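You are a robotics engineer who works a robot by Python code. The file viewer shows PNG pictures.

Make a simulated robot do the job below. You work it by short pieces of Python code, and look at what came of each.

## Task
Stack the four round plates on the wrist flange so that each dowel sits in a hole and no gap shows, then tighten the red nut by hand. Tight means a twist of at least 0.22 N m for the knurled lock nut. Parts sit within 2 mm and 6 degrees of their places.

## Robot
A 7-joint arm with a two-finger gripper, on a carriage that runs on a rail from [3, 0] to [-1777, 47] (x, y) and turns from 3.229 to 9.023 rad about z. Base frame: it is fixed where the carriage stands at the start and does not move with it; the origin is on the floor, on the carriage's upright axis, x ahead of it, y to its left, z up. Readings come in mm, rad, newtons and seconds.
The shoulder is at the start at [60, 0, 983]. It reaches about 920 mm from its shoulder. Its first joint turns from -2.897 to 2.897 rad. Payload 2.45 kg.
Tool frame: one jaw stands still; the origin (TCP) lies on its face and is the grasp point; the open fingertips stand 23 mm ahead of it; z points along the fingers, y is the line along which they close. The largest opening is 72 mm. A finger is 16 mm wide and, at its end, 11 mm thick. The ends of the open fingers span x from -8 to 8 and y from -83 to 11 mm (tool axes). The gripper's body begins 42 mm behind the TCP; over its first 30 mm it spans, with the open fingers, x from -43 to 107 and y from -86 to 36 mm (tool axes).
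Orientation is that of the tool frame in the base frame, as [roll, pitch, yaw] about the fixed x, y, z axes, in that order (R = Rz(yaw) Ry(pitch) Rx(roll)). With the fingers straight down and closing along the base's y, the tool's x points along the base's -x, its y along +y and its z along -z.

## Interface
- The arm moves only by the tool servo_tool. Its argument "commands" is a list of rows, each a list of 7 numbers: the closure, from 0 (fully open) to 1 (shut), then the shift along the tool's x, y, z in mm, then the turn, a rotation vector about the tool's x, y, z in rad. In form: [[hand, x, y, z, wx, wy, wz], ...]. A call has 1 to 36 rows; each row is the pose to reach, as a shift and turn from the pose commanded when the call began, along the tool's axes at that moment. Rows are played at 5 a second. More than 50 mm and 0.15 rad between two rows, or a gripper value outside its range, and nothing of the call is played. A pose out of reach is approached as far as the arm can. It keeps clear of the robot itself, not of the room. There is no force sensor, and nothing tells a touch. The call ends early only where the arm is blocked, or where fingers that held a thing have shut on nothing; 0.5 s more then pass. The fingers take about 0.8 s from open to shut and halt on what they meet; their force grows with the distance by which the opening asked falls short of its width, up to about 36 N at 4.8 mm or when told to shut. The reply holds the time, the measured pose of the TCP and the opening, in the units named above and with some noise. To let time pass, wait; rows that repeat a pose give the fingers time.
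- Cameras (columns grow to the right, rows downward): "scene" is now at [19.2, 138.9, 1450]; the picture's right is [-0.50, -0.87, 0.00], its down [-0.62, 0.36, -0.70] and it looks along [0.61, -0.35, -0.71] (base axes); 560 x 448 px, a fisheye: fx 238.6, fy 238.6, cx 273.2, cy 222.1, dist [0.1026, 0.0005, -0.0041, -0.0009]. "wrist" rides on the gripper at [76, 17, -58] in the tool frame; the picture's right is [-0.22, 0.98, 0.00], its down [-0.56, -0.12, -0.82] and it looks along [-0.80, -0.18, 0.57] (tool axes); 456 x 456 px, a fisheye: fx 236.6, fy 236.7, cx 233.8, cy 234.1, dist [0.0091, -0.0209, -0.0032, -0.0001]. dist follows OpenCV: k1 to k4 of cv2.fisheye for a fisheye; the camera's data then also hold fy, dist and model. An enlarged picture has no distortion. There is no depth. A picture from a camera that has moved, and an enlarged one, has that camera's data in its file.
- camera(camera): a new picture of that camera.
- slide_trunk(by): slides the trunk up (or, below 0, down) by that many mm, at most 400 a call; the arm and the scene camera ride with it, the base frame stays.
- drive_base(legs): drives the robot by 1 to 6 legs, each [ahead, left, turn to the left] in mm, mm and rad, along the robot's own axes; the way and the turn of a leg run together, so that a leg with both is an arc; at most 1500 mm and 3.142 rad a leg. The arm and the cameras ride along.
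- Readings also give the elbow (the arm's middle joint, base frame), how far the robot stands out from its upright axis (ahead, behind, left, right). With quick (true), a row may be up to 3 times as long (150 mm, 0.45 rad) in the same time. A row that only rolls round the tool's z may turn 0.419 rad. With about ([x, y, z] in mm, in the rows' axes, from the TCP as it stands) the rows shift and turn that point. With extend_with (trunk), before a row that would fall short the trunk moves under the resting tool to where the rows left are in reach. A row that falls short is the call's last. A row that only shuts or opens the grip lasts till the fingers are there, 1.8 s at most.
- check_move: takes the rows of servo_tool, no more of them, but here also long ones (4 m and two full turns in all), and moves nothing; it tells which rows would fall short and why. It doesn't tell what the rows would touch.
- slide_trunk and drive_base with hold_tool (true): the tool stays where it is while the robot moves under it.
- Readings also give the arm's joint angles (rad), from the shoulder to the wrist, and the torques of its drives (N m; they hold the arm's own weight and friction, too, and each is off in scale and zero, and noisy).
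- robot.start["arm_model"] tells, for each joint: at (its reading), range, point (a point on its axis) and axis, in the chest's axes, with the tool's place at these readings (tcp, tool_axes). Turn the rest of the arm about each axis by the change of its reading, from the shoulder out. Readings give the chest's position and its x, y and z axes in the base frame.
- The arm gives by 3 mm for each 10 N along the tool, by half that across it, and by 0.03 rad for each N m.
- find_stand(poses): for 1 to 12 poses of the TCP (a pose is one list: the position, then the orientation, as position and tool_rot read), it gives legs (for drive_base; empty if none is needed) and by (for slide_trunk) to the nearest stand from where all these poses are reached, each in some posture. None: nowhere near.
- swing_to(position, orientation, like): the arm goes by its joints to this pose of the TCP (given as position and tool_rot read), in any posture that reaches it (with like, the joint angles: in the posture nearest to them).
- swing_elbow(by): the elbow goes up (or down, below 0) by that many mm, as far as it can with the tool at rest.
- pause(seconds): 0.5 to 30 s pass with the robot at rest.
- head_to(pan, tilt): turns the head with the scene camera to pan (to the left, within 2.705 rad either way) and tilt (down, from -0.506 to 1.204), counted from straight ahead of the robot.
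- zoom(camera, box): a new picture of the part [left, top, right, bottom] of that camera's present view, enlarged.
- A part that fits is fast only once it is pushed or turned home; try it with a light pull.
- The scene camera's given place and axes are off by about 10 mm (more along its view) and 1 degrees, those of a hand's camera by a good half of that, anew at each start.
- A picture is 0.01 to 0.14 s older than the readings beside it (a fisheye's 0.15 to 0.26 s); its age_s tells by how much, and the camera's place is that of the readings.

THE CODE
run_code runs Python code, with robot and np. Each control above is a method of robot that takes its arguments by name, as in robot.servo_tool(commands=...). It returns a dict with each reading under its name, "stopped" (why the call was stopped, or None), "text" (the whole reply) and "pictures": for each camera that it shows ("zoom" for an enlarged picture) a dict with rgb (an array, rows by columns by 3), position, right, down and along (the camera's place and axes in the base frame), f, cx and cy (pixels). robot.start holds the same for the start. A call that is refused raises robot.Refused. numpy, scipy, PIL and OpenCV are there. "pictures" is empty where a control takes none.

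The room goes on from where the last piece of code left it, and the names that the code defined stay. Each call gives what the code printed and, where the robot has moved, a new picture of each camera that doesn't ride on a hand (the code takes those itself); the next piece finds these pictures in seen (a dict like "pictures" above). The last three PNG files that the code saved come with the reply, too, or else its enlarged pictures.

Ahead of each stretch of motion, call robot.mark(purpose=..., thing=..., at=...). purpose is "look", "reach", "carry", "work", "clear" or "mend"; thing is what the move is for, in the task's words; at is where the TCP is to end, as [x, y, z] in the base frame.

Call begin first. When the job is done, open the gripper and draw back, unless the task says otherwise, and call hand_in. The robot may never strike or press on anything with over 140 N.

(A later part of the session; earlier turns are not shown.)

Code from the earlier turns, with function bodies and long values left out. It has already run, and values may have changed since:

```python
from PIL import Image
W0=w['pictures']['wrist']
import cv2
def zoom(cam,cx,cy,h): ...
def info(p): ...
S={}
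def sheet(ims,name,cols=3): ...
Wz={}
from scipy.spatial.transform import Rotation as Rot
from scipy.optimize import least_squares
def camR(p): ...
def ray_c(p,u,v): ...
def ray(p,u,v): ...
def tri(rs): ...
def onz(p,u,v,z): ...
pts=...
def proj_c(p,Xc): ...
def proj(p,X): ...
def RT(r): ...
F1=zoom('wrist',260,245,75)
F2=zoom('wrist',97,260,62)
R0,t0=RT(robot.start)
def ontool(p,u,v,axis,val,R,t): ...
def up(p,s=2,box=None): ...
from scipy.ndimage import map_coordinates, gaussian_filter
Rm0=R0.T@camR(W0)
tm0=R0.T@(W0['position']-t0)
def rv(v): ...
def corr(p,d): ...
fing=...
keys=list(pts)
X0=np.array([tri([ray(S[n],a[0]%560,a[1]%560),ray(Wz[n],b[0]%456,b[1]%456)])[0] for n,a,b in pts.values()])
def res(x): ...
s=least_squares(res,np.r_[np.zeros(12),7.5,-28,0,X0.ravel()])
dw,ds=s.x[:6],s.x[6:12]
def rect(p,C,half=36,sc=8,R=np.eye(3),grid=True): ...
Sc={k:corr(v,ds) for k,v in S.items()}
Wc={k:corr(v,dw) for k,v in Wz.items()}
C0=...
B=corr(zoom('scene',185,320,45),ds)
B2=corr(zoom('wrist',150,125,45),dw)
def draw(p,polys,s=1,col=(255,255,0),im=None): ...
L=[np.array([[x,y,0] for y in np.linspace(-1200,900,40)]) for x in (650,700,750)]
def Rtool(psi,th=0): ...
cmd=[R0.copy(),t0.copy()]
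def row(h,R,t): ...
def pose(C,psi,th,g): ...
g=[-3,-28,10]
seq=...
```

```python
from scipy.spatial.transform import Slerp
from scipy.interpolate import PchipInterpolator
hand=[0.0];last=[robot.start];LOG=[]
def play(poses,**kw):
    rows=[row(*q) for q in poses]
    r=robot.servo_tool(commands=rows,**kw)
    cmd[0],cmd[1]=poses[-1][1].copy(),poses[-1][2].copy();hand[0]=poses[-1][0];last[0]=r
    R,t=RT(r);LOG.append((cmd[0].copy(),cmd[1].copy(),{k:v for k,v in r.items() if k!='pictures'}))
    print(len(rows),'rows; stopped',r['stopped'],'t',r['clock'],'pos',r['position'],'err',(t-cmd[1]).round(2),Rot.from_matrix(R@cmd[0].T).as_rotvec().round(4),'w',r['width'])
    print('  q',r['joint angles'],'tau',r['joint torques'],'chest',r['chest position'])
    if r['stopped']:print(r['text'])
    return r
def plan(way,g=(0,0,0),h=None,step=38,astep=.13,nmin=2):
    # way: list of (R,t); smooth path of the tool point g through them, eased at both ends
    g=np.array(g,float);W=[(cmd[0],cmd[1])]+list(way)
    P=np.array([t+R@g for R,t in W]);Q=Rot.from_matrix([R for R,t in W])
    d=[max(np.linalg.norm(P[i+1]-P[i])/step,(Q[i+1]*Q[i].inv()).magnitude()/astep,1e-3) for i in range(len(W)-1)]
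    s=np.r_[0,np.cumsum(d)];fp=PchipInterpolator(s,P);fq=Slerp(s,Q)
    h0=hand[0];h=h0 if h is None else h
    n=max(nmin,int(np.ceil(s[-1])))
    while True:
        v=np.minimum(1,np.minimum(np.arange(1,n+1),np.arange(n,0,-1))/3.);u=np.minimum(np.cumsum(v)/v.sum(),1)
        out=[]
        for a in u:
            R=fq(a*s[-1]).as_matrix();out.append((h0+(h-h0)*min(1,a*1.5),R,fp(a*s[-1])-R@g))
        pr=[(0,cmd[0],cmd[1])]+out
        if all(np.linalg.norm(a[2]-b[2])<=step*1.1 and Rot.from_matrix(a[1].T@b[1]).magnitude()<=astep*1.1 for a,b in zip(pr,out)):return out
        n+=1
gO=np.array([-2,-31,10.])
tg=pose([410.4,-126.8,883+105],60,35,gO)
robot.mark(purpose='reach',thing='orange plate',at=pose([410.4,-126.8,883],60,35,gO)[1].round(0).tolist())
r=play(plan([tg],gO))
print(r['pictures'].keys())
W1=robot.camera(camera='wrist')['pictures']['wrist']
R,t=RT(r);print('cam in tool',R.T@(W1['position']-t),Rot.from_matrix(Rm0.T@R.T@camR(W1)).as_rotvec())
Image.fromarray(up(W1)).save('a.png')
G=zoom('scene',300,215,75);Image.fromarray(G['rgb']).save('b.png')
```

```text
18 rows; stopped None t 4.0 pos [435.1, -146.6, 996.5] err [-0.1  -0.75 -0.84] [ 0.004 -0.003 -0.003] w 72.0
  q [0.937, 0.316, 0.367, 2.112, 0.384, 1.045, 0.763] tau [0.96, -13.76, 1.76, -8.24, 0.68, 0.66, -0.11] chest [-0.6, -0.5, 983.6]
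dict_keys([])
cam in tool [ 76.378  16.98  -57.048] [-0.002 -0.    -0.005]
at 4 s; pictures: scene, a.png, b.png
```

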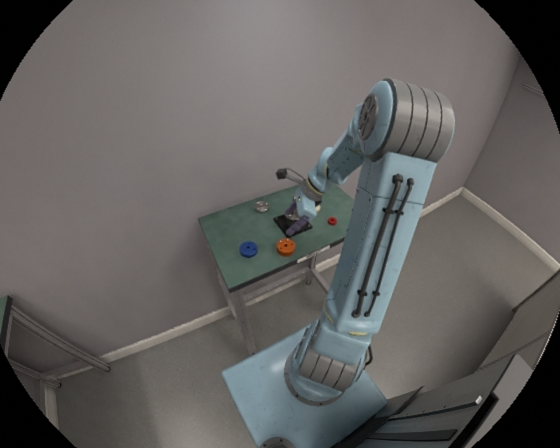

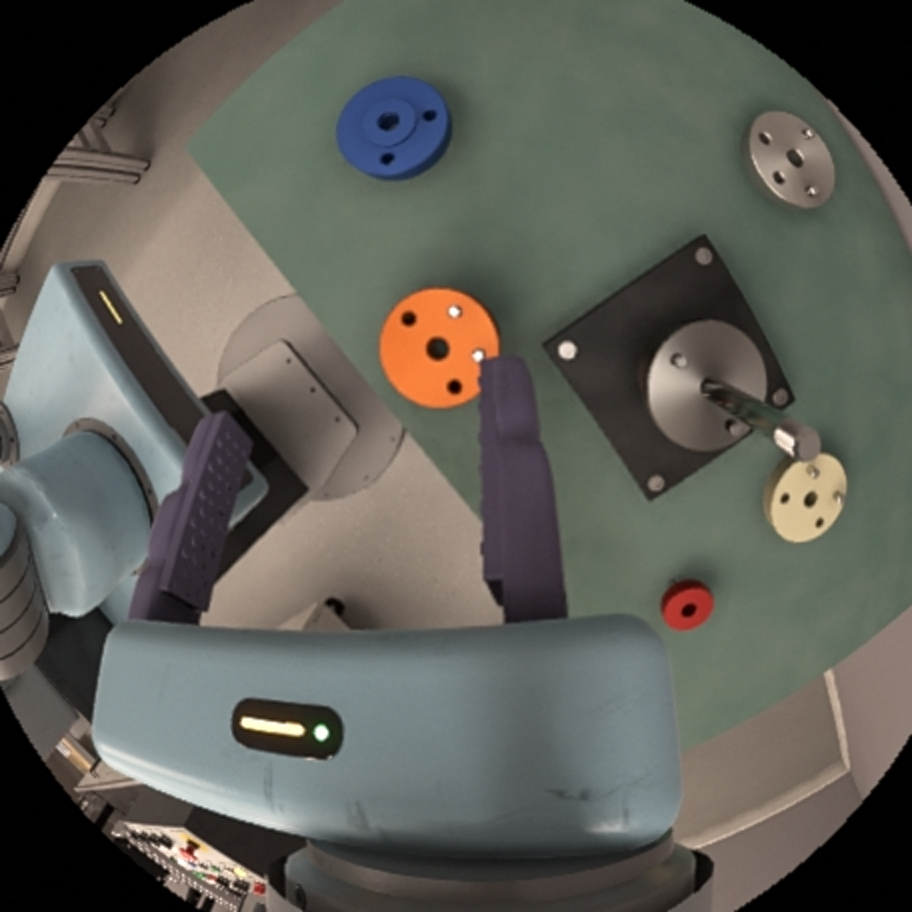

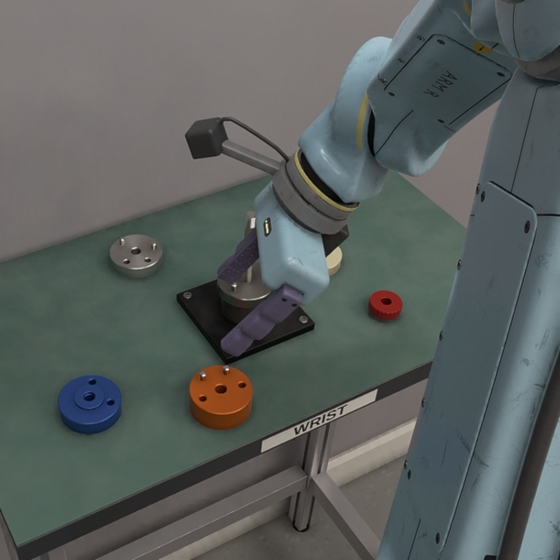

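```python
def azoom(full,d,P,cam='wrist',m=3):
    uv=proj(corr(full,d),P);lo=uv.min(0)-m;hi=uv.max(0)+m;c=(lo+hi)/2;h=max(hi-lo)/2
    H,Wd=full['rgb'].shape[:2]
    box=[max(0,c[0]-h),max(0,c[1]-h),min(Wd,c[0]+h),min(H,c[1]+h)]
    return robot.zoom(camera=cam,box=[int(round(b)) for b in box])['pictures']['zoom']
def circ(C,r,n=72,R=np.eye(3)):
    a=np.linspace(0,2*np.pi,n);return np.array(C,float)+np.c_[r*np.cos(a),r*np.sin(a),0*a]@R.T
V1={k:azoom(W1,dw,circ(C0[k],31 if k!='nut' else 19)) for k in C0}
V1['post']=azoom(W1,dw,circ([497,-209,982],10))
V1['base']=azoom(W1,dw,circ([497,-209,870],66))
V1['fix']=zoom('wrist',250,195,25);V1['mov']=zoom('wrist',110,228,25);V1['fixb']=zoom('wrist',250,290,20);V1['movb']=zoom('wrist',95,295,20)
print({k:v['f'] for k,v in V1.items()})
sheet(list(V1.values()),'a.png',4)
```

```text
{'orange': 1363.1, 'steel': 298.7, 'cream': 972.0, 'blue': 796.6, 'flange': 950.5, 'nut': 1701.1, 'post': 1468.6, 'base': 539.3, 'fix': 1701.1, 'mov': 1576.3, 'fixb': 1701.1, 'movb': 1610.5}
at 4 s; pictures: a.png
```

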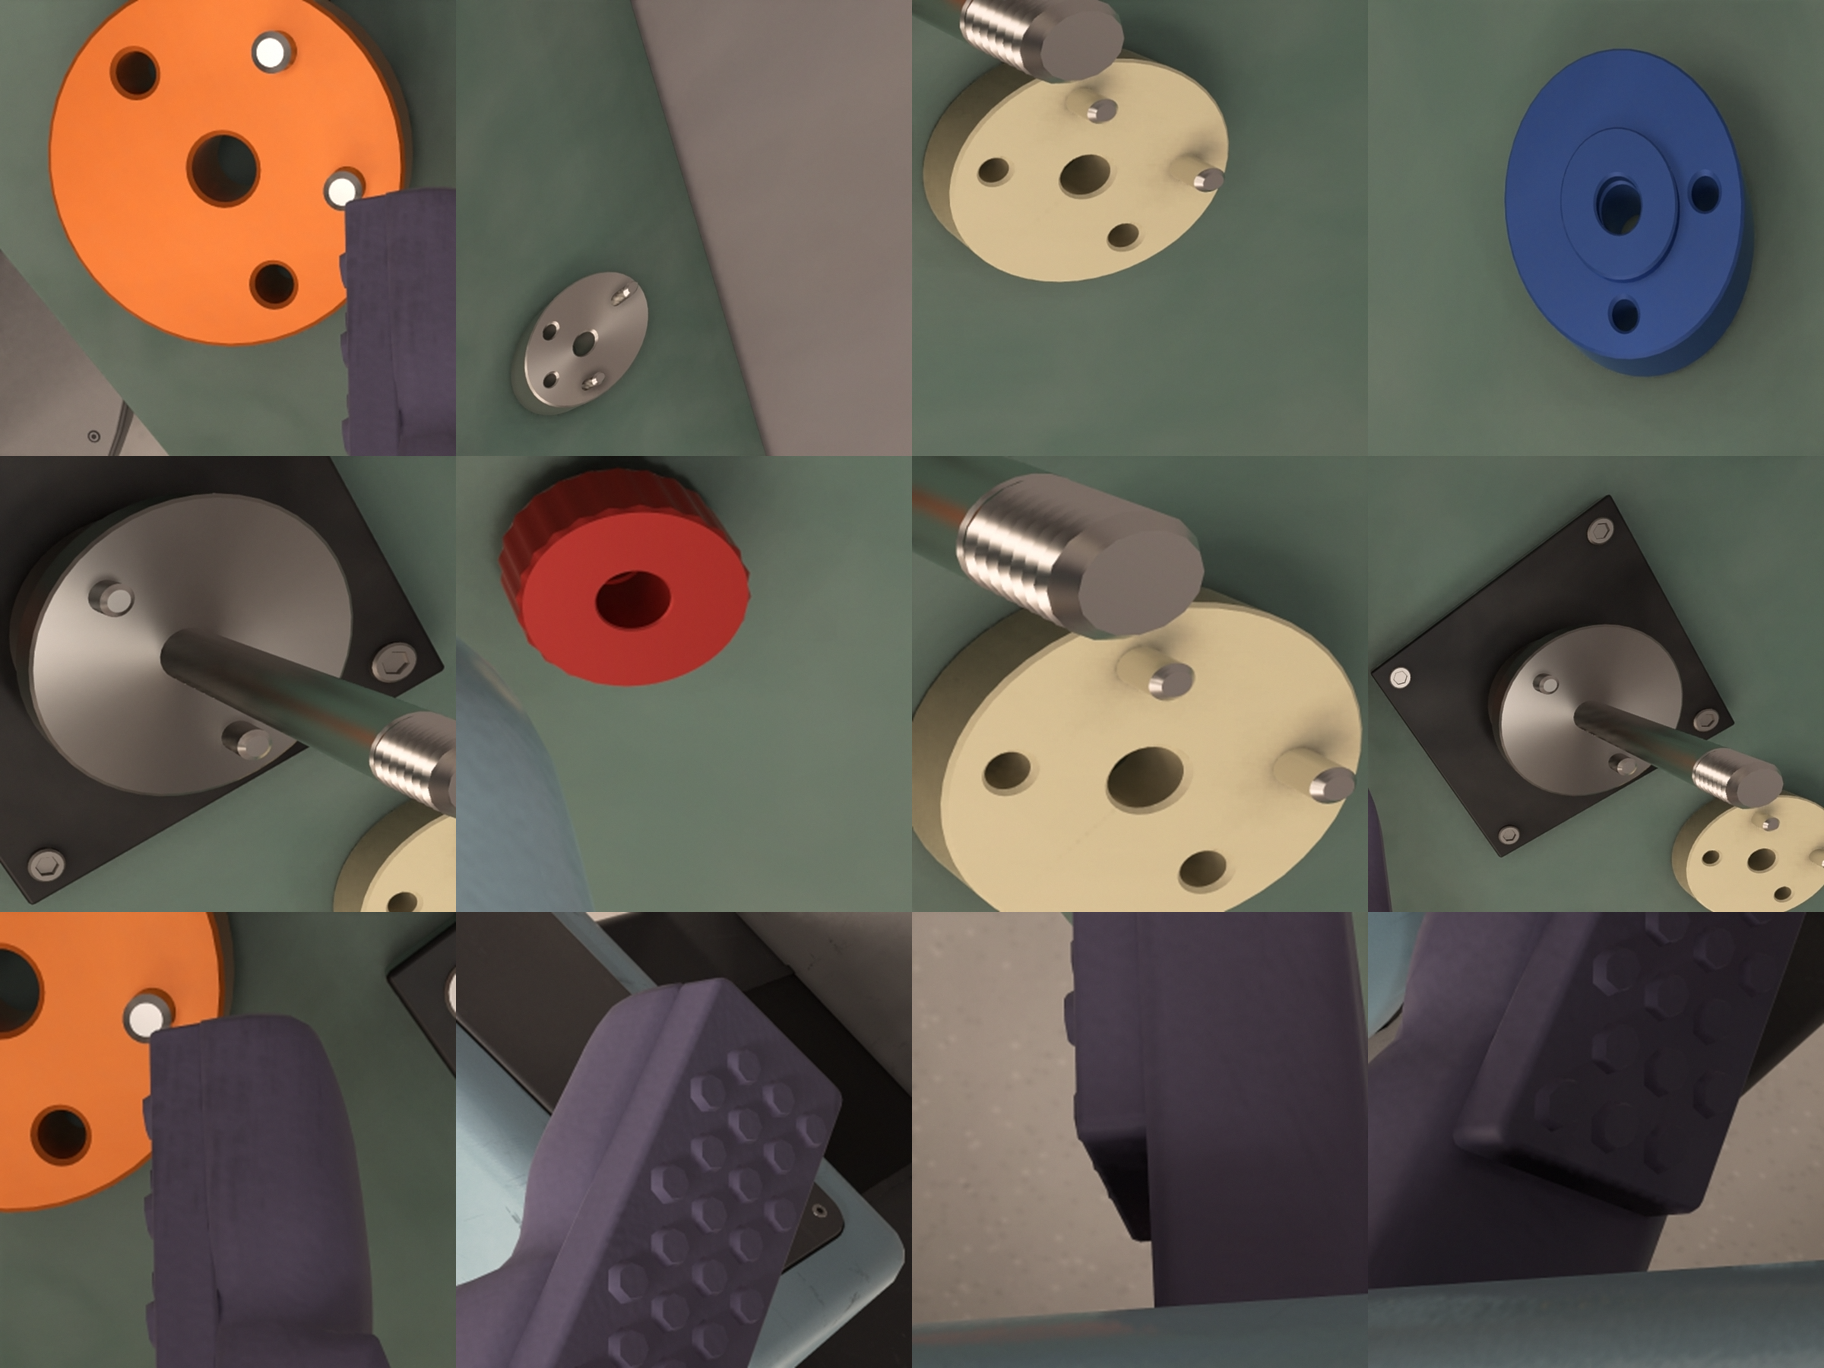

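```python
OB=[]  # (view id, picture, point name, uv, sigma)
for k,(n,a,b) in pts.items():
    OB.append(('S',S[n],k,np.mod(a,560),1.));OB.append(('W0',Wz[n],k,np.mod(b,456),1.))
OB+= [('S',S['steel'],'steel_c',np.array([278,270]),1.),('S',S['steel'],'steel_h2',np.array([307,292]),1.),('S',S['steel'],'steel_d1',np.array([243,240]),1.),('S',S['flange'],'sc0',np.array([132,320]),1.),('W0',Wz['flange'],'sc3',np.array([74,293]),1.)]
for n,D in dict(orange=dict(or_c=(223,169),or_h1=(135,73),or_h2=(273,285),or_d1=(270,52),or_d2=(342,191)),steel=dict(steel_c=(585,343),steel_h1=(550,331),steel_h2=(550,380),steel_d1=(631,290),steel_d2=(599,381)),cream=dict(cream_c=(1085,175),cream_h2=(993,171),cream_h1=(1123,236),cream_d2=(1105,111),cream_d1=(1213,180)),blue=dict(blue_c=(1618,205),blue_h1=(1704,192),blue_h2=(1624,316)),flange=dict(fl_d1=(119,601),fl_d2=(256,743),sc2=(46,865),sc3=(394,662)),nut=dict(nut=(633,601)),post=dict(post=(1141,580)),base=dict(sc1=(1400,678),sc0=(1600,531))).items():
    for k,uv in D.items():OB.append(('W1',V1[n],k,np.mod(uv,456),1.))
keys=sorted({o[2] for o in OB})
X0=np.array([tri([ray(o[1],*o[3]) for o in OB if o[2]==k])[0] for k in keys])
def res(x,wf=0):
    dw,ds=x[:6],x[6:12];hw,zb,nub=x[12:15];X=dict(zip(keys,x[15:].reshape(-1,3)));r=[]
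    for v,p,k,uv,sg in OB: r+=list((proj(corr(p,ds if v=='S' else dw),X[k])[0]-uv)/sg)
    for p,uv,(sx,y,bz) in fing:
        P=t0+R0@np.array([sx*hw,y+(nub if y==0 else -nub),zb if bz else 23]);r+=list((proj(corr(p,dw),P)[0]-uv)*wf)
    r+=list(dw[:3]/4)+list(dw[3:]/.008)+list(ds[:3]/8)+list(ds[3:]/.014)+[(hw-7.5)/1,(nub-.3)/.4,(zb+30)/5]
    return np.array(r)
for wf in (.3,0):
    s=least_squares(res,np.r_[np.zeros(12),7.5,-28,0,X0.ravel()],args=(wf,),loss='soft_l1',x_scale='jac')
    print(s.cost,s.x[:15]);dw,ds=s.x[:6],s.x[6:12]
    print('cam in tool',tm0+Rm0@dw[:3])
XP=dict(zip(keys,s.x[15:].reshape(-1,3)))
for k in keys:print(k,XP[k].round(1),[ (o[0],s.fun[2*i:2*i+2].round(1)) for i,o in enumerate(OB) if o[2]==k])
```

```text
87.29537949321494 [ -4.117   0.704  -5.567   0.003   0.002  -0.005  -9.884   3.036 -30.798   0.009  -0.011  -0.001   7.784 -29.947   0.583]
cam in tool [ 81.688  13.839 -60.07 ]
68.11263209580054 [ -3.177  -9.456  -2.815  -0.006   0.002   0.005 -23.862  15.283 -26.963   0.019  -0.001   0.004   7.5   -30.      0.3  ]
cam in tool [ 84.977  15.565 -50.176]
blue_c [477.9  -3.1 855.3] [('S', array([-1.1,  0.4])), ('W0', array([-4.2,  2.2])), ('W1', array([-1.8,  0.4]))]
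blue_h1 [495.1 -14.3 852.1] [('S', array([-0.8, -0.1])), ('W0', array([-4. ,  0.5])), ('W1', array([-1.4,  0.2]))]
blue_h2 [463.6 -18.2 852.2] [('S', array([-0.1,  0.5])), ('W0', array([-2.4,  0.9])), ('W1', array([-1.6, -0. ]))]
cream_c [ 539.9 -312.7  852.3] [('S', array([-0.5, -0.2])), ('W0', array([ 0.1, -1.2])), ('W1', array([0.3, 0.3]))]
cream_d1 [ 557.7 -322.9  860.5] [('S', array([-1.1, -0.9])), ('W0', array([-0.3, -0.1])), ('W1', array([-0.3,  0.2]))]
cream_d2 [ 547.4 -293.7  860.1] [('S', array([-0.4, -0.2])), ('W0', array([-0.3,  0.5])), ('W1', array([-0.4,  0. ]))]
cream_h1 [ 539.6 -332.9  852.4] [('S', array([-0.7,  0.1])), ('W0', array([ 0.2, -2.2])), ('W1', array([0.6, 0.4]))]
cream_h2 [ 524.5 -299.8  852. ] [('S', array([-0.9, -0.2])), ('W0', array([ 0.1, -1.2])), ('W1', array([0.4, 0.4]))]
fl_d1 [ 503.5 -179.5  895.8] [('S', array([ 1.2, -0.5])), ('W0', array([-2. ,  2.2])), ('W1', array([-1.3, -0.7]))]
fl_d2 [ 508.9 -219.3  895.4] [('S', array([ 0.1, -0.4])), ('W0', array([-1.,  2.])), ('W1', array([-0.8, -0.3]))]
nut [ 437.6 -327.7  854.4] [('S', array([-0.4,  0.6])), ('W0', array([ 0.7, -5.1])), ('W1', array([1. , 0.4]))]
or_c [ 419.7 -112.   860.1] [('S', array([-0.2,  0.7])), ('W0', array([1.7, 0.1])), ('W1', array([0.9, 0.3]))]
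or_d1 [ 438.6 -103.8  867.3] [('S', array([-0.1,  0.3])), ('W0', array([0.6, 0. ])), ('W1', array([0.4, 0.2]))]
or_d2 [ 433.7 -126.9  867.7] [('S', array([0.2, 0.6])), ('W0', array([0.7, 0.1])), ('W1', array([0.5, 0.1]))]
or_h1 [418.7 -91.5 860.2] [('S', array([-0.8,  0.1])), ('W0', array([ 1.3, -0.2])), ('W1', array([0.9, 0.5]))]
or_h2 [ 413.7 -131.7  860.7] [('S', array([ 0., -0.])), ('W0', array([ 2.1, -0.5])), ('W1', array([1.2, 0.2]))]
post [ 510.  -199.1  972. ] [('S', array([ 1.4, -1.4])), ('W0', array([-0.5,  6.9])), ('W1', array([-0.3, -0.3]))]
sc0 [ 555.3 -156.8  848.5] [('S', array([1.3, 0.1])), ('W1', array([-0.1, -0.8]))]
sc1 [ 467.3 -152.9  849. ] [('S', array([ 0.2, -0.5])), ('W0', array([-0.4, -0.1])), ('W1', array([-0.8, -0.6]))]
sc2 [ 463.6 -240.7  849.6] [('S', array([ 0.1, -0.2])), ('W0', array([ 0.6, -1.3])), ('W1', array([0.6, 0.1]))]
sc3 [ 550.3 -243.3  851.8] [('W0', array([-0.1,  0.2])), ('W1', array([-0.1, -0. ]))]
steel_c [ 645.2 -142.9  849.7] [('S', array([0.6, 0.4])), ('W1', array([ 0.1, -0.5]))]
steel_d1 [ 665.8 -136.3  855. ] [('S', array([0.6, 0.6])), ('W1', array([ 0.2, -0.4]))]
steel_d2 [ 634.  -160.1  860.6] [('S', array([ 0.6, -0.1])), ('W0', array([-0.3,  0.5])), ('W1', array([-5.2, -3. ]))]
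steel_h1 [ 630.4 -123.2  854.1] [('S', array([ 0.5, -0.5])), ('W0', array([-0.4, -0. ])), ('W1', array([-2.9, -2.5]))]
steel_h2 [ 623.8 -146.3  851.3] [('S', array([1. , 0.4])), ('W1', array([ 0.1, -1.2]))]
at 4 s; pictures: none, as the robot has not moved
```

```python
def res(x,pv,pf,wf):
    dw,ds=x[:6],x[6:12];hw,zb,nub=x[12:15];d1=x[15:21];fs=x[21:23];X=dict(zip(keys,x[23:].reshape(-1,3)));r=[]
    for v,p,k,uv,sg in OB:
        q=corr(p,ds if v=='S' else dw+(d1 if v=='W1' else 0));q['f']=q['f']*(1+fs[0 if v=='S' else 1])
        r+=list((proj(q,X[k])[0]-uv)/sg)
    for p,uv,(sx,y,bz) in fing:
        q=corr(p,dw);q['f']*=1+fs[1]
        P=t0+R0@np.array([sx*hw,y+(nub if y==0 else -nub),zb if bz else 23]);r+=list((proj(q,P)[0]-uv)*wf)
    r+=list(dw[:3]/4)+list(dw[3:]/.008)+list(ds[:3]/8)+list(ds[3:]/.014)+[(hw-7.5)/1,(nub-.3)/.4,(zb+30)/5]
    r+=list(d1[:3]/pv)+list(d1[3:]/pv/.005)+list(fs/pf)
    for a,b in [('sc0','sc1'),('sc1','sc2'),('sc2','sc3'),('sc3','sc0')]: r.append((X[a][2]-X[b][2])/.1)
    return np.array(r)
for a in [(5,1e-4,.3),(.01,.02,.3),(.7,.02,.3)]:
    s=least_squares(res,np.r_[np.zeros(12),7.5,-28,0,np.zeros(8),X0.ravel()],args=a,x_scale='jac',max_nfev=12)
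    print(a,s.cost,s.x[:15],'\n',s.x[15:23]);dw,ds=s.x[:6],s.x[6:12]
    print('cam in tool',tm0+Rm0@dw[:3]);XP=dict(zip(keys,s.x[23:].reshape(-1,3)));print(XP['post'],XP['or_c'])
for k in keys:print(k,XP[k].round(1),[ (o[0],s.fun[2*i:2*i+2].round(1)) for i,o in enumerate(OB) if o[2]==k])
```

```text
(5, 0.0001, 0.3) 20.756711533601454 [ -3.337   1.879  -3.202   0.004  -0.007   0.003  -2.536   3.793  -5.909   0.018  -0.009   0.002   7.152 -30.411   0.202] 
 [ 1.39   4.178 -1.514 -0.011  0.016 -0.01  -0.    -0.   ]
cam in tool [ 78.969  14.03  -59.674]
[ 502.859 -208.482  982.138] [ 414.638 -124.993  876.538]
(0.01, 0.02, 0.3) 171.31138293632108 [ -3.431   0.153  -3.214   0.001  -0.005  -0.002 -16.176   8.75  -33.185   0.016  -0.004   0.004   7.898 -29.761   0.729] 
 [-0.     0.    -0.001 -0.     0.    -0.     0.003 -0.022]
cam in tool [ 79.967  14.161 -58.268]
[ 504.032 -201.873  980.063] [ 415.164 -115.402  868.512]
(0.7, 0.02, 0.3) 33.837003962457125 [ -3.378   1.794  -3.019   0.004  -0.005   0.001  -5.577   6.008  -6.641   0.017  -0.012   0.001   7.273 -30.592   0.386] 
 [-0.104  0.108 -0.703 -0.007  0.012 -0.013 -0.012 -0.011]
cam in tool [ 78.879  13.968 -59.499]
[ 504.535 -204.019  980.142] [ 415.437 -119.458  872.569]
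blue_c [470.7 -13.  868.7] [('S', array([-0.3,  0.2])), ('W0', array([-0.7,  0.5])), ('W1', array([-0.6,  0.1]))]
blue_h1 [487.6 -23.6 865.6] [('S', array([-0.2, -0.5])), ('W0', array([ 0.1, -0.5])), ('W1', array([0.1, 0.1]))]
blue_h2 [457.1 -27.8 865.6] [('S', array([0.5, 0.1])), ('W0', array([-0.3, -0.1])), ('W1', array([-0.2, -0.3]))]
cream_c [ 537.3 -316.6  860.4] [('S', array([-0.2,  0. ])), ('W0', array([ 0.2, -0.5])), ('W1', array([0.3, 0.2]))]
cream_d1 [ 555.2 -326.8  868.1] [('S', array([-0.7, -0.8])), ('W0', array([-0.3, -0. ])), ('W1', array([-0.3,  0.1]))]
cream_d2 [ 544.4 -297.7  868.3] [('S', array([-0.4,  0.2])), ('W0', array([-0.2,  0.4])), ('W1', array([-0.2,  0.1]))]
cream_h1 [ 537.4 -336.8  860.4] [('S', array([-0. , -0.1])), ('W0', array([ 0.4, -1.1])), ('W1', array([0.6, 0.2]))]
cream_h2 [ 521.7 -303.8  860.5] [('S', array([-0.5,  0.1])), ('W0', array([ 0.1, -0.5])), ('W1', array([0.3, 0.3]))]
fl_d1 [ 498.3 -184.7  906.2] [('S', array([ 0.5, -0.2])), ('W0', array([-0.6,  0.7])), ('W1', array([-0.5, -0.4]))]
fl_d2 [ 504.4 -223.9  905. ] [('S', array([-0.4,  0.1])), ('W0', array([-0.3,  0.5])), ('W1', array([-0.2,  0.1]))]
nut [ 436.2 -331.5  864.1] [('S', array([ 0.8, -0.4])), ('W0', array([ 0.4, -0.4])), ('W1', array([ 0.2, -0.2]))]
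or_c [ 415.4 -119.5  872.6] [('S', array([-0.2,  0.6])), ('W0', array([0.3, 0.3])), ('W1', array([0.2, 0.2]))]
or_d1 [ 433.8 -111.3  879.7] [('S', array([-0.2, -0.1])), ('W0', array([ 0.4, -0.3])), ('W1', array([0.3, 0.1]))]
or_d2 [ 429.4 -133.9  879.8] [('S', array([0. , 0.3])), ('W0', array([0.1, 0.2])), ('W1', array([0., 0.]))]
or_h1 [414.2 -99.5 872.9] [('S', array([-0.7, -0.3])), ('W0', array([ 0.1, -0.2])), ('W1', array([0.2, 0.3]))]
or_h2 [ 409.8 -138.7  872.8] [('S', array([-0., -0.])), ('W0', array([ 0.1, -0. ])), ('W1', array([0.1, 0. ]))]
post [ 504.5 -204.   980.1] [('S', array([0.9, 0.2])), ('W0', array([0.1, 0.6])), ('W1', array([-0. , -0.2]))]
sc0 [ 548.8 -161.5  860.3] [('S', array([0.1, 0.3])), ('W1', array([ 0.2, -0.1]))]
sc1 [ 462.7 -159.   860.3] [('S', array([-0.1,  0.2])), ('W0', array([-0.7, -0. ])), ('W1', array([-0.4, -0.4]))]
sc2 [ 460.4 -245.3  860.3] [('S', array([ 0.1, -0.2])), ('W0', array([0.7, 0.2])), ('W1', array([0.1, 0.3]))]
sc3 [ 546.5 -247.5  860.3] [('W0', array([ 0.1, -0.4])), ('W1', array([0.1, 0. ]))]
steel_c [ 634.7 -146.4  863.6] [('S', array([-0.1, -0.1])), ('W1', array([-0. ,  0.1]))]
steel_d1 [ 653.9 -139.5  869.4] [('S', array([0.2, 0.2])), ('W1', array([ 0.1, -0.1]))]
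steel_d2 [ 628.5 -165.8  869.6] [('S', array([ 0.4, -0.2])), ('W0', array([-0.6,  1. ])), ('W1', array([-1.8, -1. ]))]
steel_h1 [ 624.1 -129.4  863.3] [('S', array([0.2, 0.1])), ('W0', array([ 0.1, -0.2])), ('W1', array([ 0.4, -0.1]))]
steel_h2 [ 614.4 -150.1  864.4] [('S', array([0.3, 0.2])), ('W1', array([ 0. , -0.3]))]
at 4 s; pictures: none, as the robot has not moved
```

```python
AM=robot.start['arm_model']
def fk(q,allp=False):
    R=np.eye(3);t=np.zeros(3);ax=[];pp=[]
    for i in range(7):
        a=np.array(AM['axis'][i]);a/=np.linalg.norm(a);p=np.array(AM['point'][i])
        ax.append(R@a);pp.append(R@p+t)
        Ri=rv(a*(q[i]-AM['at'][i]));t=t+R@(p-Ri@p);R=R@Ri
    out=R@np.array(AM['tool_axes']).T,R@np.array(AM['tcp'])+t
    return out+(np.array(ax),np.array(pp)) if allp else out
Rf,tf=fk(r['joint angles']);R,t=RT(r)
print(tf+r['chest position'],t,cmd[1],Rot.from_matrix(Rf@R.T).as_rotvec())
print(r['text'])
print('motion axis in cam',camR(W1).T@Rot.from_matrix(cmd[0]@R0.T).as_rotvec())
W1b=robot.camera(camera='wrist')['pictures']['wrist'];print(info(W1));print(info(W1b));print(info(V1['orange']))
a=cv2.cvtColor(W1['rgb'],cv2.COLOR_RGB2GRAY).astype(np.float32);b=cv2.cvtColor(W1b['rgb'],cv2.COLOR_RGB2GRAY).astype(np.float32)
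print(cv2.phaseCorrelate(a[30:170,150:420],b[30:170,150:420]),np.abs(a-b).mean())
```

```text
[ 435.273 -146.669  996.051] [ 435.1 -146.6  996.5] [ 435.198 -145.849  997.339] [-0.001  0.001  0.002]
clock: 4.0
position: [435.1, -146.6, 996.5]
tool_rot: [3.141, -0.616, 1.045]
width: 72.0
joint angles: [0.937, 0.316, 0.367, 2.112, 0.384, 1.045, 0.763]
joint torques: [0.96, -13.76, 1.76, -8.24, 0.68, 0.66, -0.11]
elbow: [165.9, -120.8, 1357.5]
joints allow a turn about the tool's z of: [2.443, -5.236]
trunk travel left (down, up): [-466.0, 124.0]
robot x, y, heading: [-0.7, 4.8, -0.001]
stands out: [488.0, 1990.0, 219.0, 300.0]
chest position: [-0.6, -0.5, 983.6]
chest axes: [[1.0, 0.0, 0.0], [0.0, 1.0, 0.0], [0.0, 0.0, 1.0]]
head pan, tilt: [-0.524, 0.794]
motion axis in cam [ 0.503 -1.335  1.607]
{'position': array([ 464.5, -129.7, 1087.2]), 'right': array([ 0.756, -0.642, -0.127]), 'down': array([-0.573, -0.743,  0.345]), 'along': array([-0.316, -0.189, -0.93 ]), 'f': 236.6, 'cx': 233.8, 'cy': 234.1, 'fy': 236.7, 'dist': array([ 0.009, -0.021, -0.003, -0.   ]), 'model': 'fisheye', 'age_s': 0.214}
{'position': array([ 464.5, -129.7, 1087.2]), 'right': array([ 0.756, -0.642, -0.127]), 'down': array([-0.573, -0.743,  0.345]), 'along': array([-0.316, -0.189, -0.93 ]), 'f': 236.6, 'cx': 233.8, 'cy': 234.1, 'fy': 236.7, 'dist': array([ 0.009, -0.021, -0.003, -0.   ]), 'model': 'fisheye', 'age_s': 0.214}
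{'position': array([ 464.5, -129.7, 1087.2]), 'right': array([ 0.756, -0.642, -0.127]), 'down': array([-0.573, -0.743,  0.345]), 'along': array([-0.316, -0.189, -0.93 ]), 'f': 1363.1, 'cx': 310.0, 'cy': 519.7, 'age_s': 0.214}
((-0.03310292695465478, -0.009190575910139387), 0.9987485839506236) 3.7601426
at 4 s; pictures: none, as the robot has not moved
```

```python
r=robot.pause(seconds=.5);print(r['text']);last[0]=r
W2=robot.camera(camera='wrist')['pictures']['wrist'];print(info(W2))
b=cv2.cvtColor(W2['rgb'],cv2.COLOR_RGB2GRAY).astype(np.float32)
print(cv2.phaseCorrelate(a[30:170,150:420],b[30:170,150:420]),np.abs(a-b).mean())
R,t=RT(r);print('cam in tool',R.T@(W2['position']-t),Rot.from_matrix(Rm0.T@R.T@camR(W2)).as_rotvec())
```

```text
clock: 4.5
position: [434.8, -146.8, 996.7]
tool_rot: [-3.141, -0.615, 1.049]
width: 72.0
joint angles: [0.937, 0.316, 0.368, 2.112, 0.384, 1.045, 0.761]
joint torques: [0.67, -13.79, 1.53, -8.02, 0.57, 0.65, -0.15]
elbow: [165.9, -120.8, 1357.5]
trunk travel left (down, up): [-466.0, 124.0]
robot x, y, heading: [-0.7, 4.8, -0.001]
stands out: [487.0, 1990.0, 218.0, 300.0]
chest position: [-0.6, -0.5, 983.6]
chest axes: [[1.0, 0.0, 0.0], [0.0, 1.0, 0.0], [0.0, 0.0, 1.0]]
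head pan, tilt: [-0.524, 0.794]
{'position': array([ 464.1, -129.8, 1087.4]), 'right': array([ 0.758, -0.64 , -0.125]), 'down': array([-0.572, -0.744,  0.345]), 'along': array([-0.314, -0.19 , -0.93 ]), 'f': 236.6, 'cx': 233.8, 'cy': 234.1, 'fy': 236.7, 'dist': array([ 0.009, -0.021, -0.003, -0.   ]), 'model': 'fisheye', 'age_s': 0.193}
((0.6051806889544764, 0.4987329744484583), 0.5293239536108794) 10.777615
cam in tool [ 76.296  16.894 -57.162] [-0.     0.001 -0.002]
at 5 s; pictures: scene
```

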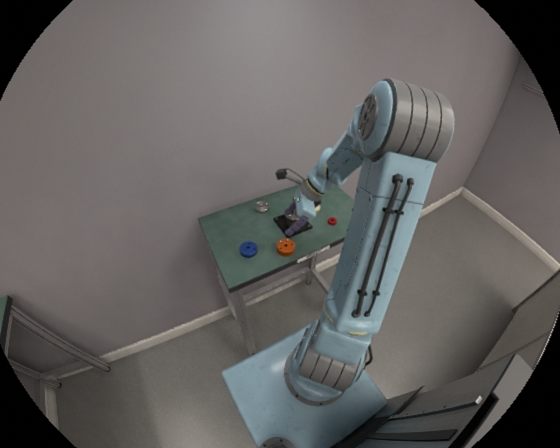

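```python
src=r'''
PAR={};PRI={};VIEWS={};BLK={};EXTRA={}
def setp(n,v,s): PAR[n]=np.atleast_1d(np.array(v,float));PRI[n]=(PAR[n].copy(),np.ones_like(PAR[n])*s)
SPR=dict(flange=(None,160),orange=(160,70),steel=(70,130),cream=(130,100),blue=(100,None))
# dims: R,b,rc,rh,pcr,rdt,hd
def circles(kind,P):
    R,b,rc,rh,pcr,rdt,hd=P['dims'];o={};e=P['g_'+kind]
    def at(a,z): return np.array([pcr*np.cos(a),pcr*np.sin(a),z])
    Z=lambda z:np.array([0,0,z])
    if kind=='nut':
        o['ci']=(Z(-b),e[1],'hi');o['co']=(Z(0),e[1]+b,'ho');o['rim']=(Z(-.3),e[2],'far');return o
    o['rim']=(Z(-b),R,'ro');o['rimt']=(Z(0),R-b,'ri')
    hs,dsp=SPR[kind]
    if hs:
        zc=e[1] if kind=='blue' else 0
        o['ci']=(Z(zc-b),rc,'hi');o['co']=(Z(zc),rc+b,'ho');o['bot']=(Z(-e[0]+b),R,'near')
        for k in(1,-1):
            o['hi%d'%k]=(at(k*np.radians(hs/2),-b),rh,'hi');o['ho%d'%k]=(at(k*np.radians(hs/2),0),rh+b,'ho')
    if dsp:
        for k in(1,-1): o['d%d'%k]=(at((e[1] if hs else 0)+k*np.radians(dsp/2),hd),rdt,'all')
    if kind=='flange':
        o['post']=(Z(e[0]),e[1],'all')
        for k in range(4):
            a=e[2]+k*np.pi/2;o['sc%d'%k]=(np.array([e[3]*np.cos(a),e[3]*np.sin(a),e[4]]),e[5],'all')
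    return o
def campose(v,P):
    p=VIEWS[v];R=p['R'];d=P['ds' if p['cam']=='scene' else 'dw']+P['v_'+v]
    return R@rv(d[3:]),p['t']+R@d[:3]
def toolpose(v,P=PAR):
    R,t=campose(v,P);d=P['dw'];Rm=Rm0@rv(d[3:]);tm=tm0+Rm0@d[:3];Rt=R@Rm.T
    return Rt,t-Rt@tm
def objpose(o,P,v=None):
    x=P[o]
    if len(x)==4: return rv([0,0,x[3]]),x[:3]
    R=rv([x[4],x[5],0])@rv([0,0,x[3]])
    if ':h' in o:
        Rt,tt=toolpose(v,P);return Rt@HB[o]@R,tt+Rt@x[:3]
    return R,x[:3]
HB={}
def relpose(v,o,P):
    Rc,tc=campose(v,P);Ro,to=objpose(o,P,v);return Rc.T@Ro,Rc.T@(to-tc)
def cpic(v,p):
    q=dict(p);R,t=campose(v,PAR);q['position']=t;q['right'],q['down'],q['along']=R.T;return q
def addview(v,p,cam,objs,sig=(.25,.001),width=72):
    VIEWS[v]=dict(R=camR(p),t=np.array(p['position'],float),cam=cam,objs=list(objs),width=width,full=p);setp('v_'+v,np.zeros(6),np.repeat(sig,3))
def occluded(v,X):
    Rc,tc=campose(v,PAR);D=tc-X;L=np.linalg.norm(D,axis=1);D=D/L[:,None]
    s=np.r_[np.arange(1.5,30,.75),np.arange(30,200,1.5)]
    Q=X[:,None]+D[:,None]*np.minimum(s[None,:,None],L[:,None,None]);occ=np.zeros(len(X),bool)
    for o in VIEWS[v]['objs']:
        kind=o.split(':')[0];Ro,to=objpose(o,PAR,v);q=(Q-to)@Ro;e=PAR['g_'+kind]
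        cy=[((0,0),15.3 if kind=='nut' else 27.4,-(10 if kind=='flange' else e[0]),-.7)]
        if kind=='flange': cy+=[((0,0),5.3,0,e[0]-.1),((0,0),24,-40,-1)]
        cy+=[(c[:2],3.3,0,c[2]-.1) for n,(c,r,ty) in circles(kind,PAR).items() if n[0]=='d']
        for c,r,z0,z1 in cy: occ|=((np.hypot(q[...,0]-c[0],q[...,1]-c[1])<r)&(q[...,2]>z0)&(q[...,2]<z1)).any(1)
    tv=v if VIEWS[v]['cam']=='wrist' else VIEWS[v].get('with')
    if tv:
        Rt,tt=toolpose(tv);q=(Q-tt)@Rt;w=VIEWS[tv]['width']
        for lo,hi in [((-8.7,-.5,-45),(8.7,12,23.7)),((-8.7,-w-12,-45),(8.7,-w+.5,23.7)),((-21,-87,-90),(21,37,-41))]:
            occ|=((q>lo)&(q<hi)).all(2).any(1)
    return occ
def samples(v,p,o,skip=()):
    kind=o.split(':')[0];R,t=relpose(v,o,PAR);Ro,to=objpose(o,PAR,v);eye=-R.T@t;out=[]
    for n,(c,r,ty) in circles(kind,PAR).items():
        if any(n.startswith(k) for k in skip):continue
        N=96 if r>10 else 32;a=np.arange(N)*2*np.pi/N;u=np.c_[np.cos(a),np.sin(a),0*a];X=c+r*u
        d=X-eye;d/=np.linalg.norm(d,axis=1)[:,None];k=(d*u).sum(1)/np.abs(d[:,2])
        uv=proj_c(p,X@R.T+t);tg=proj_c(p,(X+.01*np.c_[-u[:,1],u[:,0],0*a])@R.T+t)-uv;tg/=np.linalg.norm(tg,axis=1)[:,None];nn=np.c_[tg[:,1],-tg[:,0]]
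        b=PAR['dims'][1];oth={'hi':(b,b),'ho':(-b,-b),'ro':(-b,b),'ri':(b,-b)}.get(ty)
        gap=np.abs(((proj_c(p,(X+oth[0]*u+[0,0,oth[1]])@R.T+t)-uv)*nn).sum(1)) if oth else 0*a
        ok={'all':k<99,'far':k>.1,'near':k<-.15,'hi':k>-1,'ho':(k<=-1)|(gap>3.2),'ro':(k<1)&((k>0)|(gap>3.2)),'ri':(k>=1)|(gap>3.2)}[ty]
        H,W=p['rgb'].shape[:2];ok&=(uv>3).all(1)&(uv[:,0]<W-4)&(uv[:,1]<H-4)&((X@R.T+t)[:,2]>5)
        if ok.any(): ok[ok]=~occluded(v,X[ok]@Ro.T+to)
        if ok.any(): out.append((n,u[ok],uv[ok],nn[ok]))
    return out
def feat(p):
    if 'F' not in p: p['F']=cv2.GaussianBlur(p['rgb'].astype(np.float32),(0,0),.7)
    return p['F']
def samp(F,uv): return np.stack([map_coordinates(F[...,c],[uv[...,1],uv[...,0]],order=1,mode='nearest') for c in range(3)],-1)
def measure(v,p,o,w=2.5,search=0,skip=()):
    sm=samples(v,p,o,skip);F=feat(p);key=(v,id(p),o)
    if not sm: BLK.pop(key,None);return
    names=np.concatenate([[s[0]]*len(s[1]) for s in sm]);U,uv,nn=[np.concatenate([s[i] for s in sm]) for i in(1,2,3)]
    if search:
        G=cv2.GaussianBlur(F,(0,0),1.5);gx=cv2.Sobel(G,cv2.CV_32F,1,0)/8;gy=cv2.Sobel(G,cv2.CV_32F,0,1)/8
        g=np.arange(-search,search+1);sh=np.stack(np.meshgrid(g,g),-1).reshape(-1,2)
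        I=np.round(uv[None]+sh[:,None]).astype(int);ix=I[...,0].clip(0,F.shape[1]-1);iy=I[...,1].clip(0,F.shape[0]-1)
        sc=np.sqrt(np.linalg.norm(gx[iy,ix]*nn[None,:,:1]+gy[iy,ix]*nn[None,:,1:],axis=2)).sum(1);uv=uv+sh[sc.argmax()]
    s=np.arange(-w-.25,w+.3,.125);tg=np.c_[-nn[:,1],nn[:,0]]
    Q=uv[:,None]+nn[:,None]*s[None,:,None]
    g=np.linalg.norm(sum(samp(F,Q+(nn*.75+tg*k)[:,None])-samp(F,Q+(-nn*.75+tg*k)[:,None]) for k in(-1,0,1))/4.5,axis=2)
    g=gaussian_filter(g,(0,3),mode='nearest')
    pk=np.zeros_like(g);pk[:,1:-1]=g[:,1:-1]*((g[:,1:-1]>=g[:,:-2])&(g[:,1:-1]>g[:,2:]))
    i=pk.argmax(1);ok=pk.max(1)>2.5
    R,t=relpose(v,o,PAR);sg=np.hypot(1.0,.12*p['f']/t[2])
    if ok.sum()<4: BLK.pop(key,None);return
    un,inv=np.unique(names[ok],return_inverse=True)
    BLK[key]=dict(v=v,p=p,o=o,un=un,inv=inv,U=U[ok],uv=(uv+nn*s[i][:,None])[ok],nn=nn[ok],sg=sg,skip=skip)
def bres(B,P):
    C=circles(B['o'].split(':')[0],P);c=np.array([C[n][0] for n in B['un']])[B['inv']];r=np.array([C[n][1] for n in B['un']])[B['inv']]
    R,t=relpose(B['v'],B['o'],P)
    return ((proj_c(B['p'],(c+r[:,None]*B['U'])@R.T+t)-B['uv'])*B['nn']).sum(1)/B['sg']
def solve(free=None,it=4,cau=.5,verbose=False):
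    global COV,IDX
    free=list(PAR) if free is None else free;IDX={};n=0
    for k in free: IDX[k]=slice(n,n+len(PAR[k]));n+=len(PAR[k])
    for _ in range(it):
        H=np.zeros((n,n));g=np.zeros(n);cost=0
        for k in free:
            m,s=PRI[k];H[IDX[k],IDX[k]]+=np.diag(1/s**2);g[IDX[k]]+=(PAR[k]-m)/s**2
        terms=[((lambda P,B=B:bres(B,P)),['dims','g_'+B['o'].split(':')[0],B['o'],'v_'+B['v'],'ds' if VIEWS[B['v']]['cam']=='scene' else 'dw'],cau) for B in BLK.values()]+[(f,d,1e3) for f,d in EXTRA.values()]
        for f,dep,c in terms:
            dep=[k for k in dep if k in IDX]
            if not dep: continue
            r=f(PAR);J=[];ii=[]
            for k in dep:
                for j in range(len(PAR[k])):
                    P=dict(PAR);P[k]=PAR[k].copy();P[k][j]+=1e-5;J.append((f(P)-r)/1e-5);ii.append(IDX[k].start+j)
            J=np.array(J);wt=1/(1+(r/c)**2);H[np.ix_(ii,ii)]+=(J*wt)@J.T;g[ii]+=(J*wt)@r;cost+=(wt*r*r).sum()
        COV=np.linalg.inv(H);dx=-COV@g
        for k in free: PAR[k]=PAR[k]+dx[IDX[k]]
    return cost
def show(ks):
    for k in ks:
        print(k,np.array2string(PAR[k],precision=4 if k[:2] in('v_','dw','ds') else 3),'+-',np.array2string(np.sqrt(np.diag(COV))[IDX[k]],precision=3) if k in IDX else '')
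def overlay(v,p,objs=None,s=2):
    im=np.ascontiguousarray(up(p,s))
    for o in objs or VIEWS[v]['objs']:
        for n,u,uv,nn in samples(v,p,o):
            for q in (uv+.5)*s-.5: cv2.circle(im,tuple(np.round(q*16).astype(int).tolist()),18,(0,255,255),-1,cv2.LINE_AA,4)
    return im
def remeasure(views=None,w=2):
    for B in list(BLK.values()):
        if views is None or B['v'] in views: measure(B['v'],B['p'],B['o'],w,0,B['skip'])
def report(views=None):
    print([(B['v'],B['o'],len(B['U']),round(float(np.median(np.abs(bres(B,PAR)))*B['sg']),2)) for B in BLK.values() if views is None or B['v'] in views])
'''
exec(src)
s=least_squares(res,np.r_[np.zeros(12),7.5,-28,0,np.zeros(8),X0.ravel()],args=(5,1e-4,.3),x_scale='jac',max_nfev=12)
XP=dict(zip(keys,s.x[23:].reshape(-1,3)));dw,ds,d1=s.x[:6],s.x[6:12],s.x[15:21]
setp('dw',np.zeros(6),[4,4,4,.008,.008,.008]);PAR['dw']=dw.copy();setp('ds',np.zeros(6),[8,8,12,.014,.014,.014]);PAR['ds']=ds.copy()
def bis(c,a,b):
    m=(XP[a]+XP[b])/2-XP[c];ch=XP[a]-XP[b];n=np.array([-ch[1],ch[0]]);n*=np.sign(n@m[:2]);return np.arctan2(n[1],n[0])
pcr=np.linalg.norm(XP['or_h1']-XP['or_c']);k=pcr/19.4;print(pcr)
setp('dims',[28*k,.6,5.1*k,3.15*k,pcr,1.9,7.2],[1,.2,.5,.5,1,.5,1])
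for n,pre,T in [('orange','or',20),('steel','steel',12),('cream','cream',12),('blue','blue',14)]:
    y=bis(pre+'_c',pre+'_h1',pre+'_h2');setp(n+':t',np.r_[XP[pre+'_c'][:2],XP[pre+'_h1'][2],y],[50,50,50,1])
    setp('g_'+n,[T,3 if n=='blue' else bis(pre+'_c',pre+'_d1',pre+'_d2')-y],[5,1])
y=bis('post','fl_d1','fl_d2');zf=XP['fl_d1'][2]-7.2
setp('flange:t',np.r_[XP['post'][:2],zf,y],[50,50,50,1]);v=XP['sc1']-XP['post']
setp('g_flange',[XP['post'][2]-zf,3.8,np.arctan2(v[1],v[0])-y,np.hypot(*v[:2]),XP['sc1'][2]-zf,4.3],[5,1,1,5,5,1])
setp('nut:t',np.r_[XP['nut'],0],[50,50,50,.001]);setp('g_nut',[16,5.2,16],[1,1,1])
TB=[k for k in PAR if k.endswith(':t')]
addview('S',S['nut'],'scene',TB);addview('W0',W0,'wrist',TB);addview('W1',W1,'wrist',TB,(10,.03));PAR['v_W1']=d1.copy();addview('W2',W2,'wrist',TB)
def ozoom(v,o,r=31,dz=0,m=3):
    Ro,to=objpose(o,PAR,v);V=VIEWS[v]
    return azoom(cpic(v,V['full']),np.zeros(6),circ(to+[0,0,dz],r),V['cam'],m)
V2={o:ozoom('W2',o,19 if o=='nut:t' else 31) for o in TB}
V2['steel:t']=ozoom('W2','steel:t',18,m=0)
V2['post']=ozoom('W2','flange:t',10,76);V2['base']=ozoom('W2','flange:t',66,-38)
sheet([overlay('W2',p,s=1) for p in V2.values()]+[overlay('W0',Wz[k],s=1) for k in ('orange','flange','blue','cream')],'a.png',4)
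```

```text
19.686367978297397
at 5 s; pictures: a.png
```

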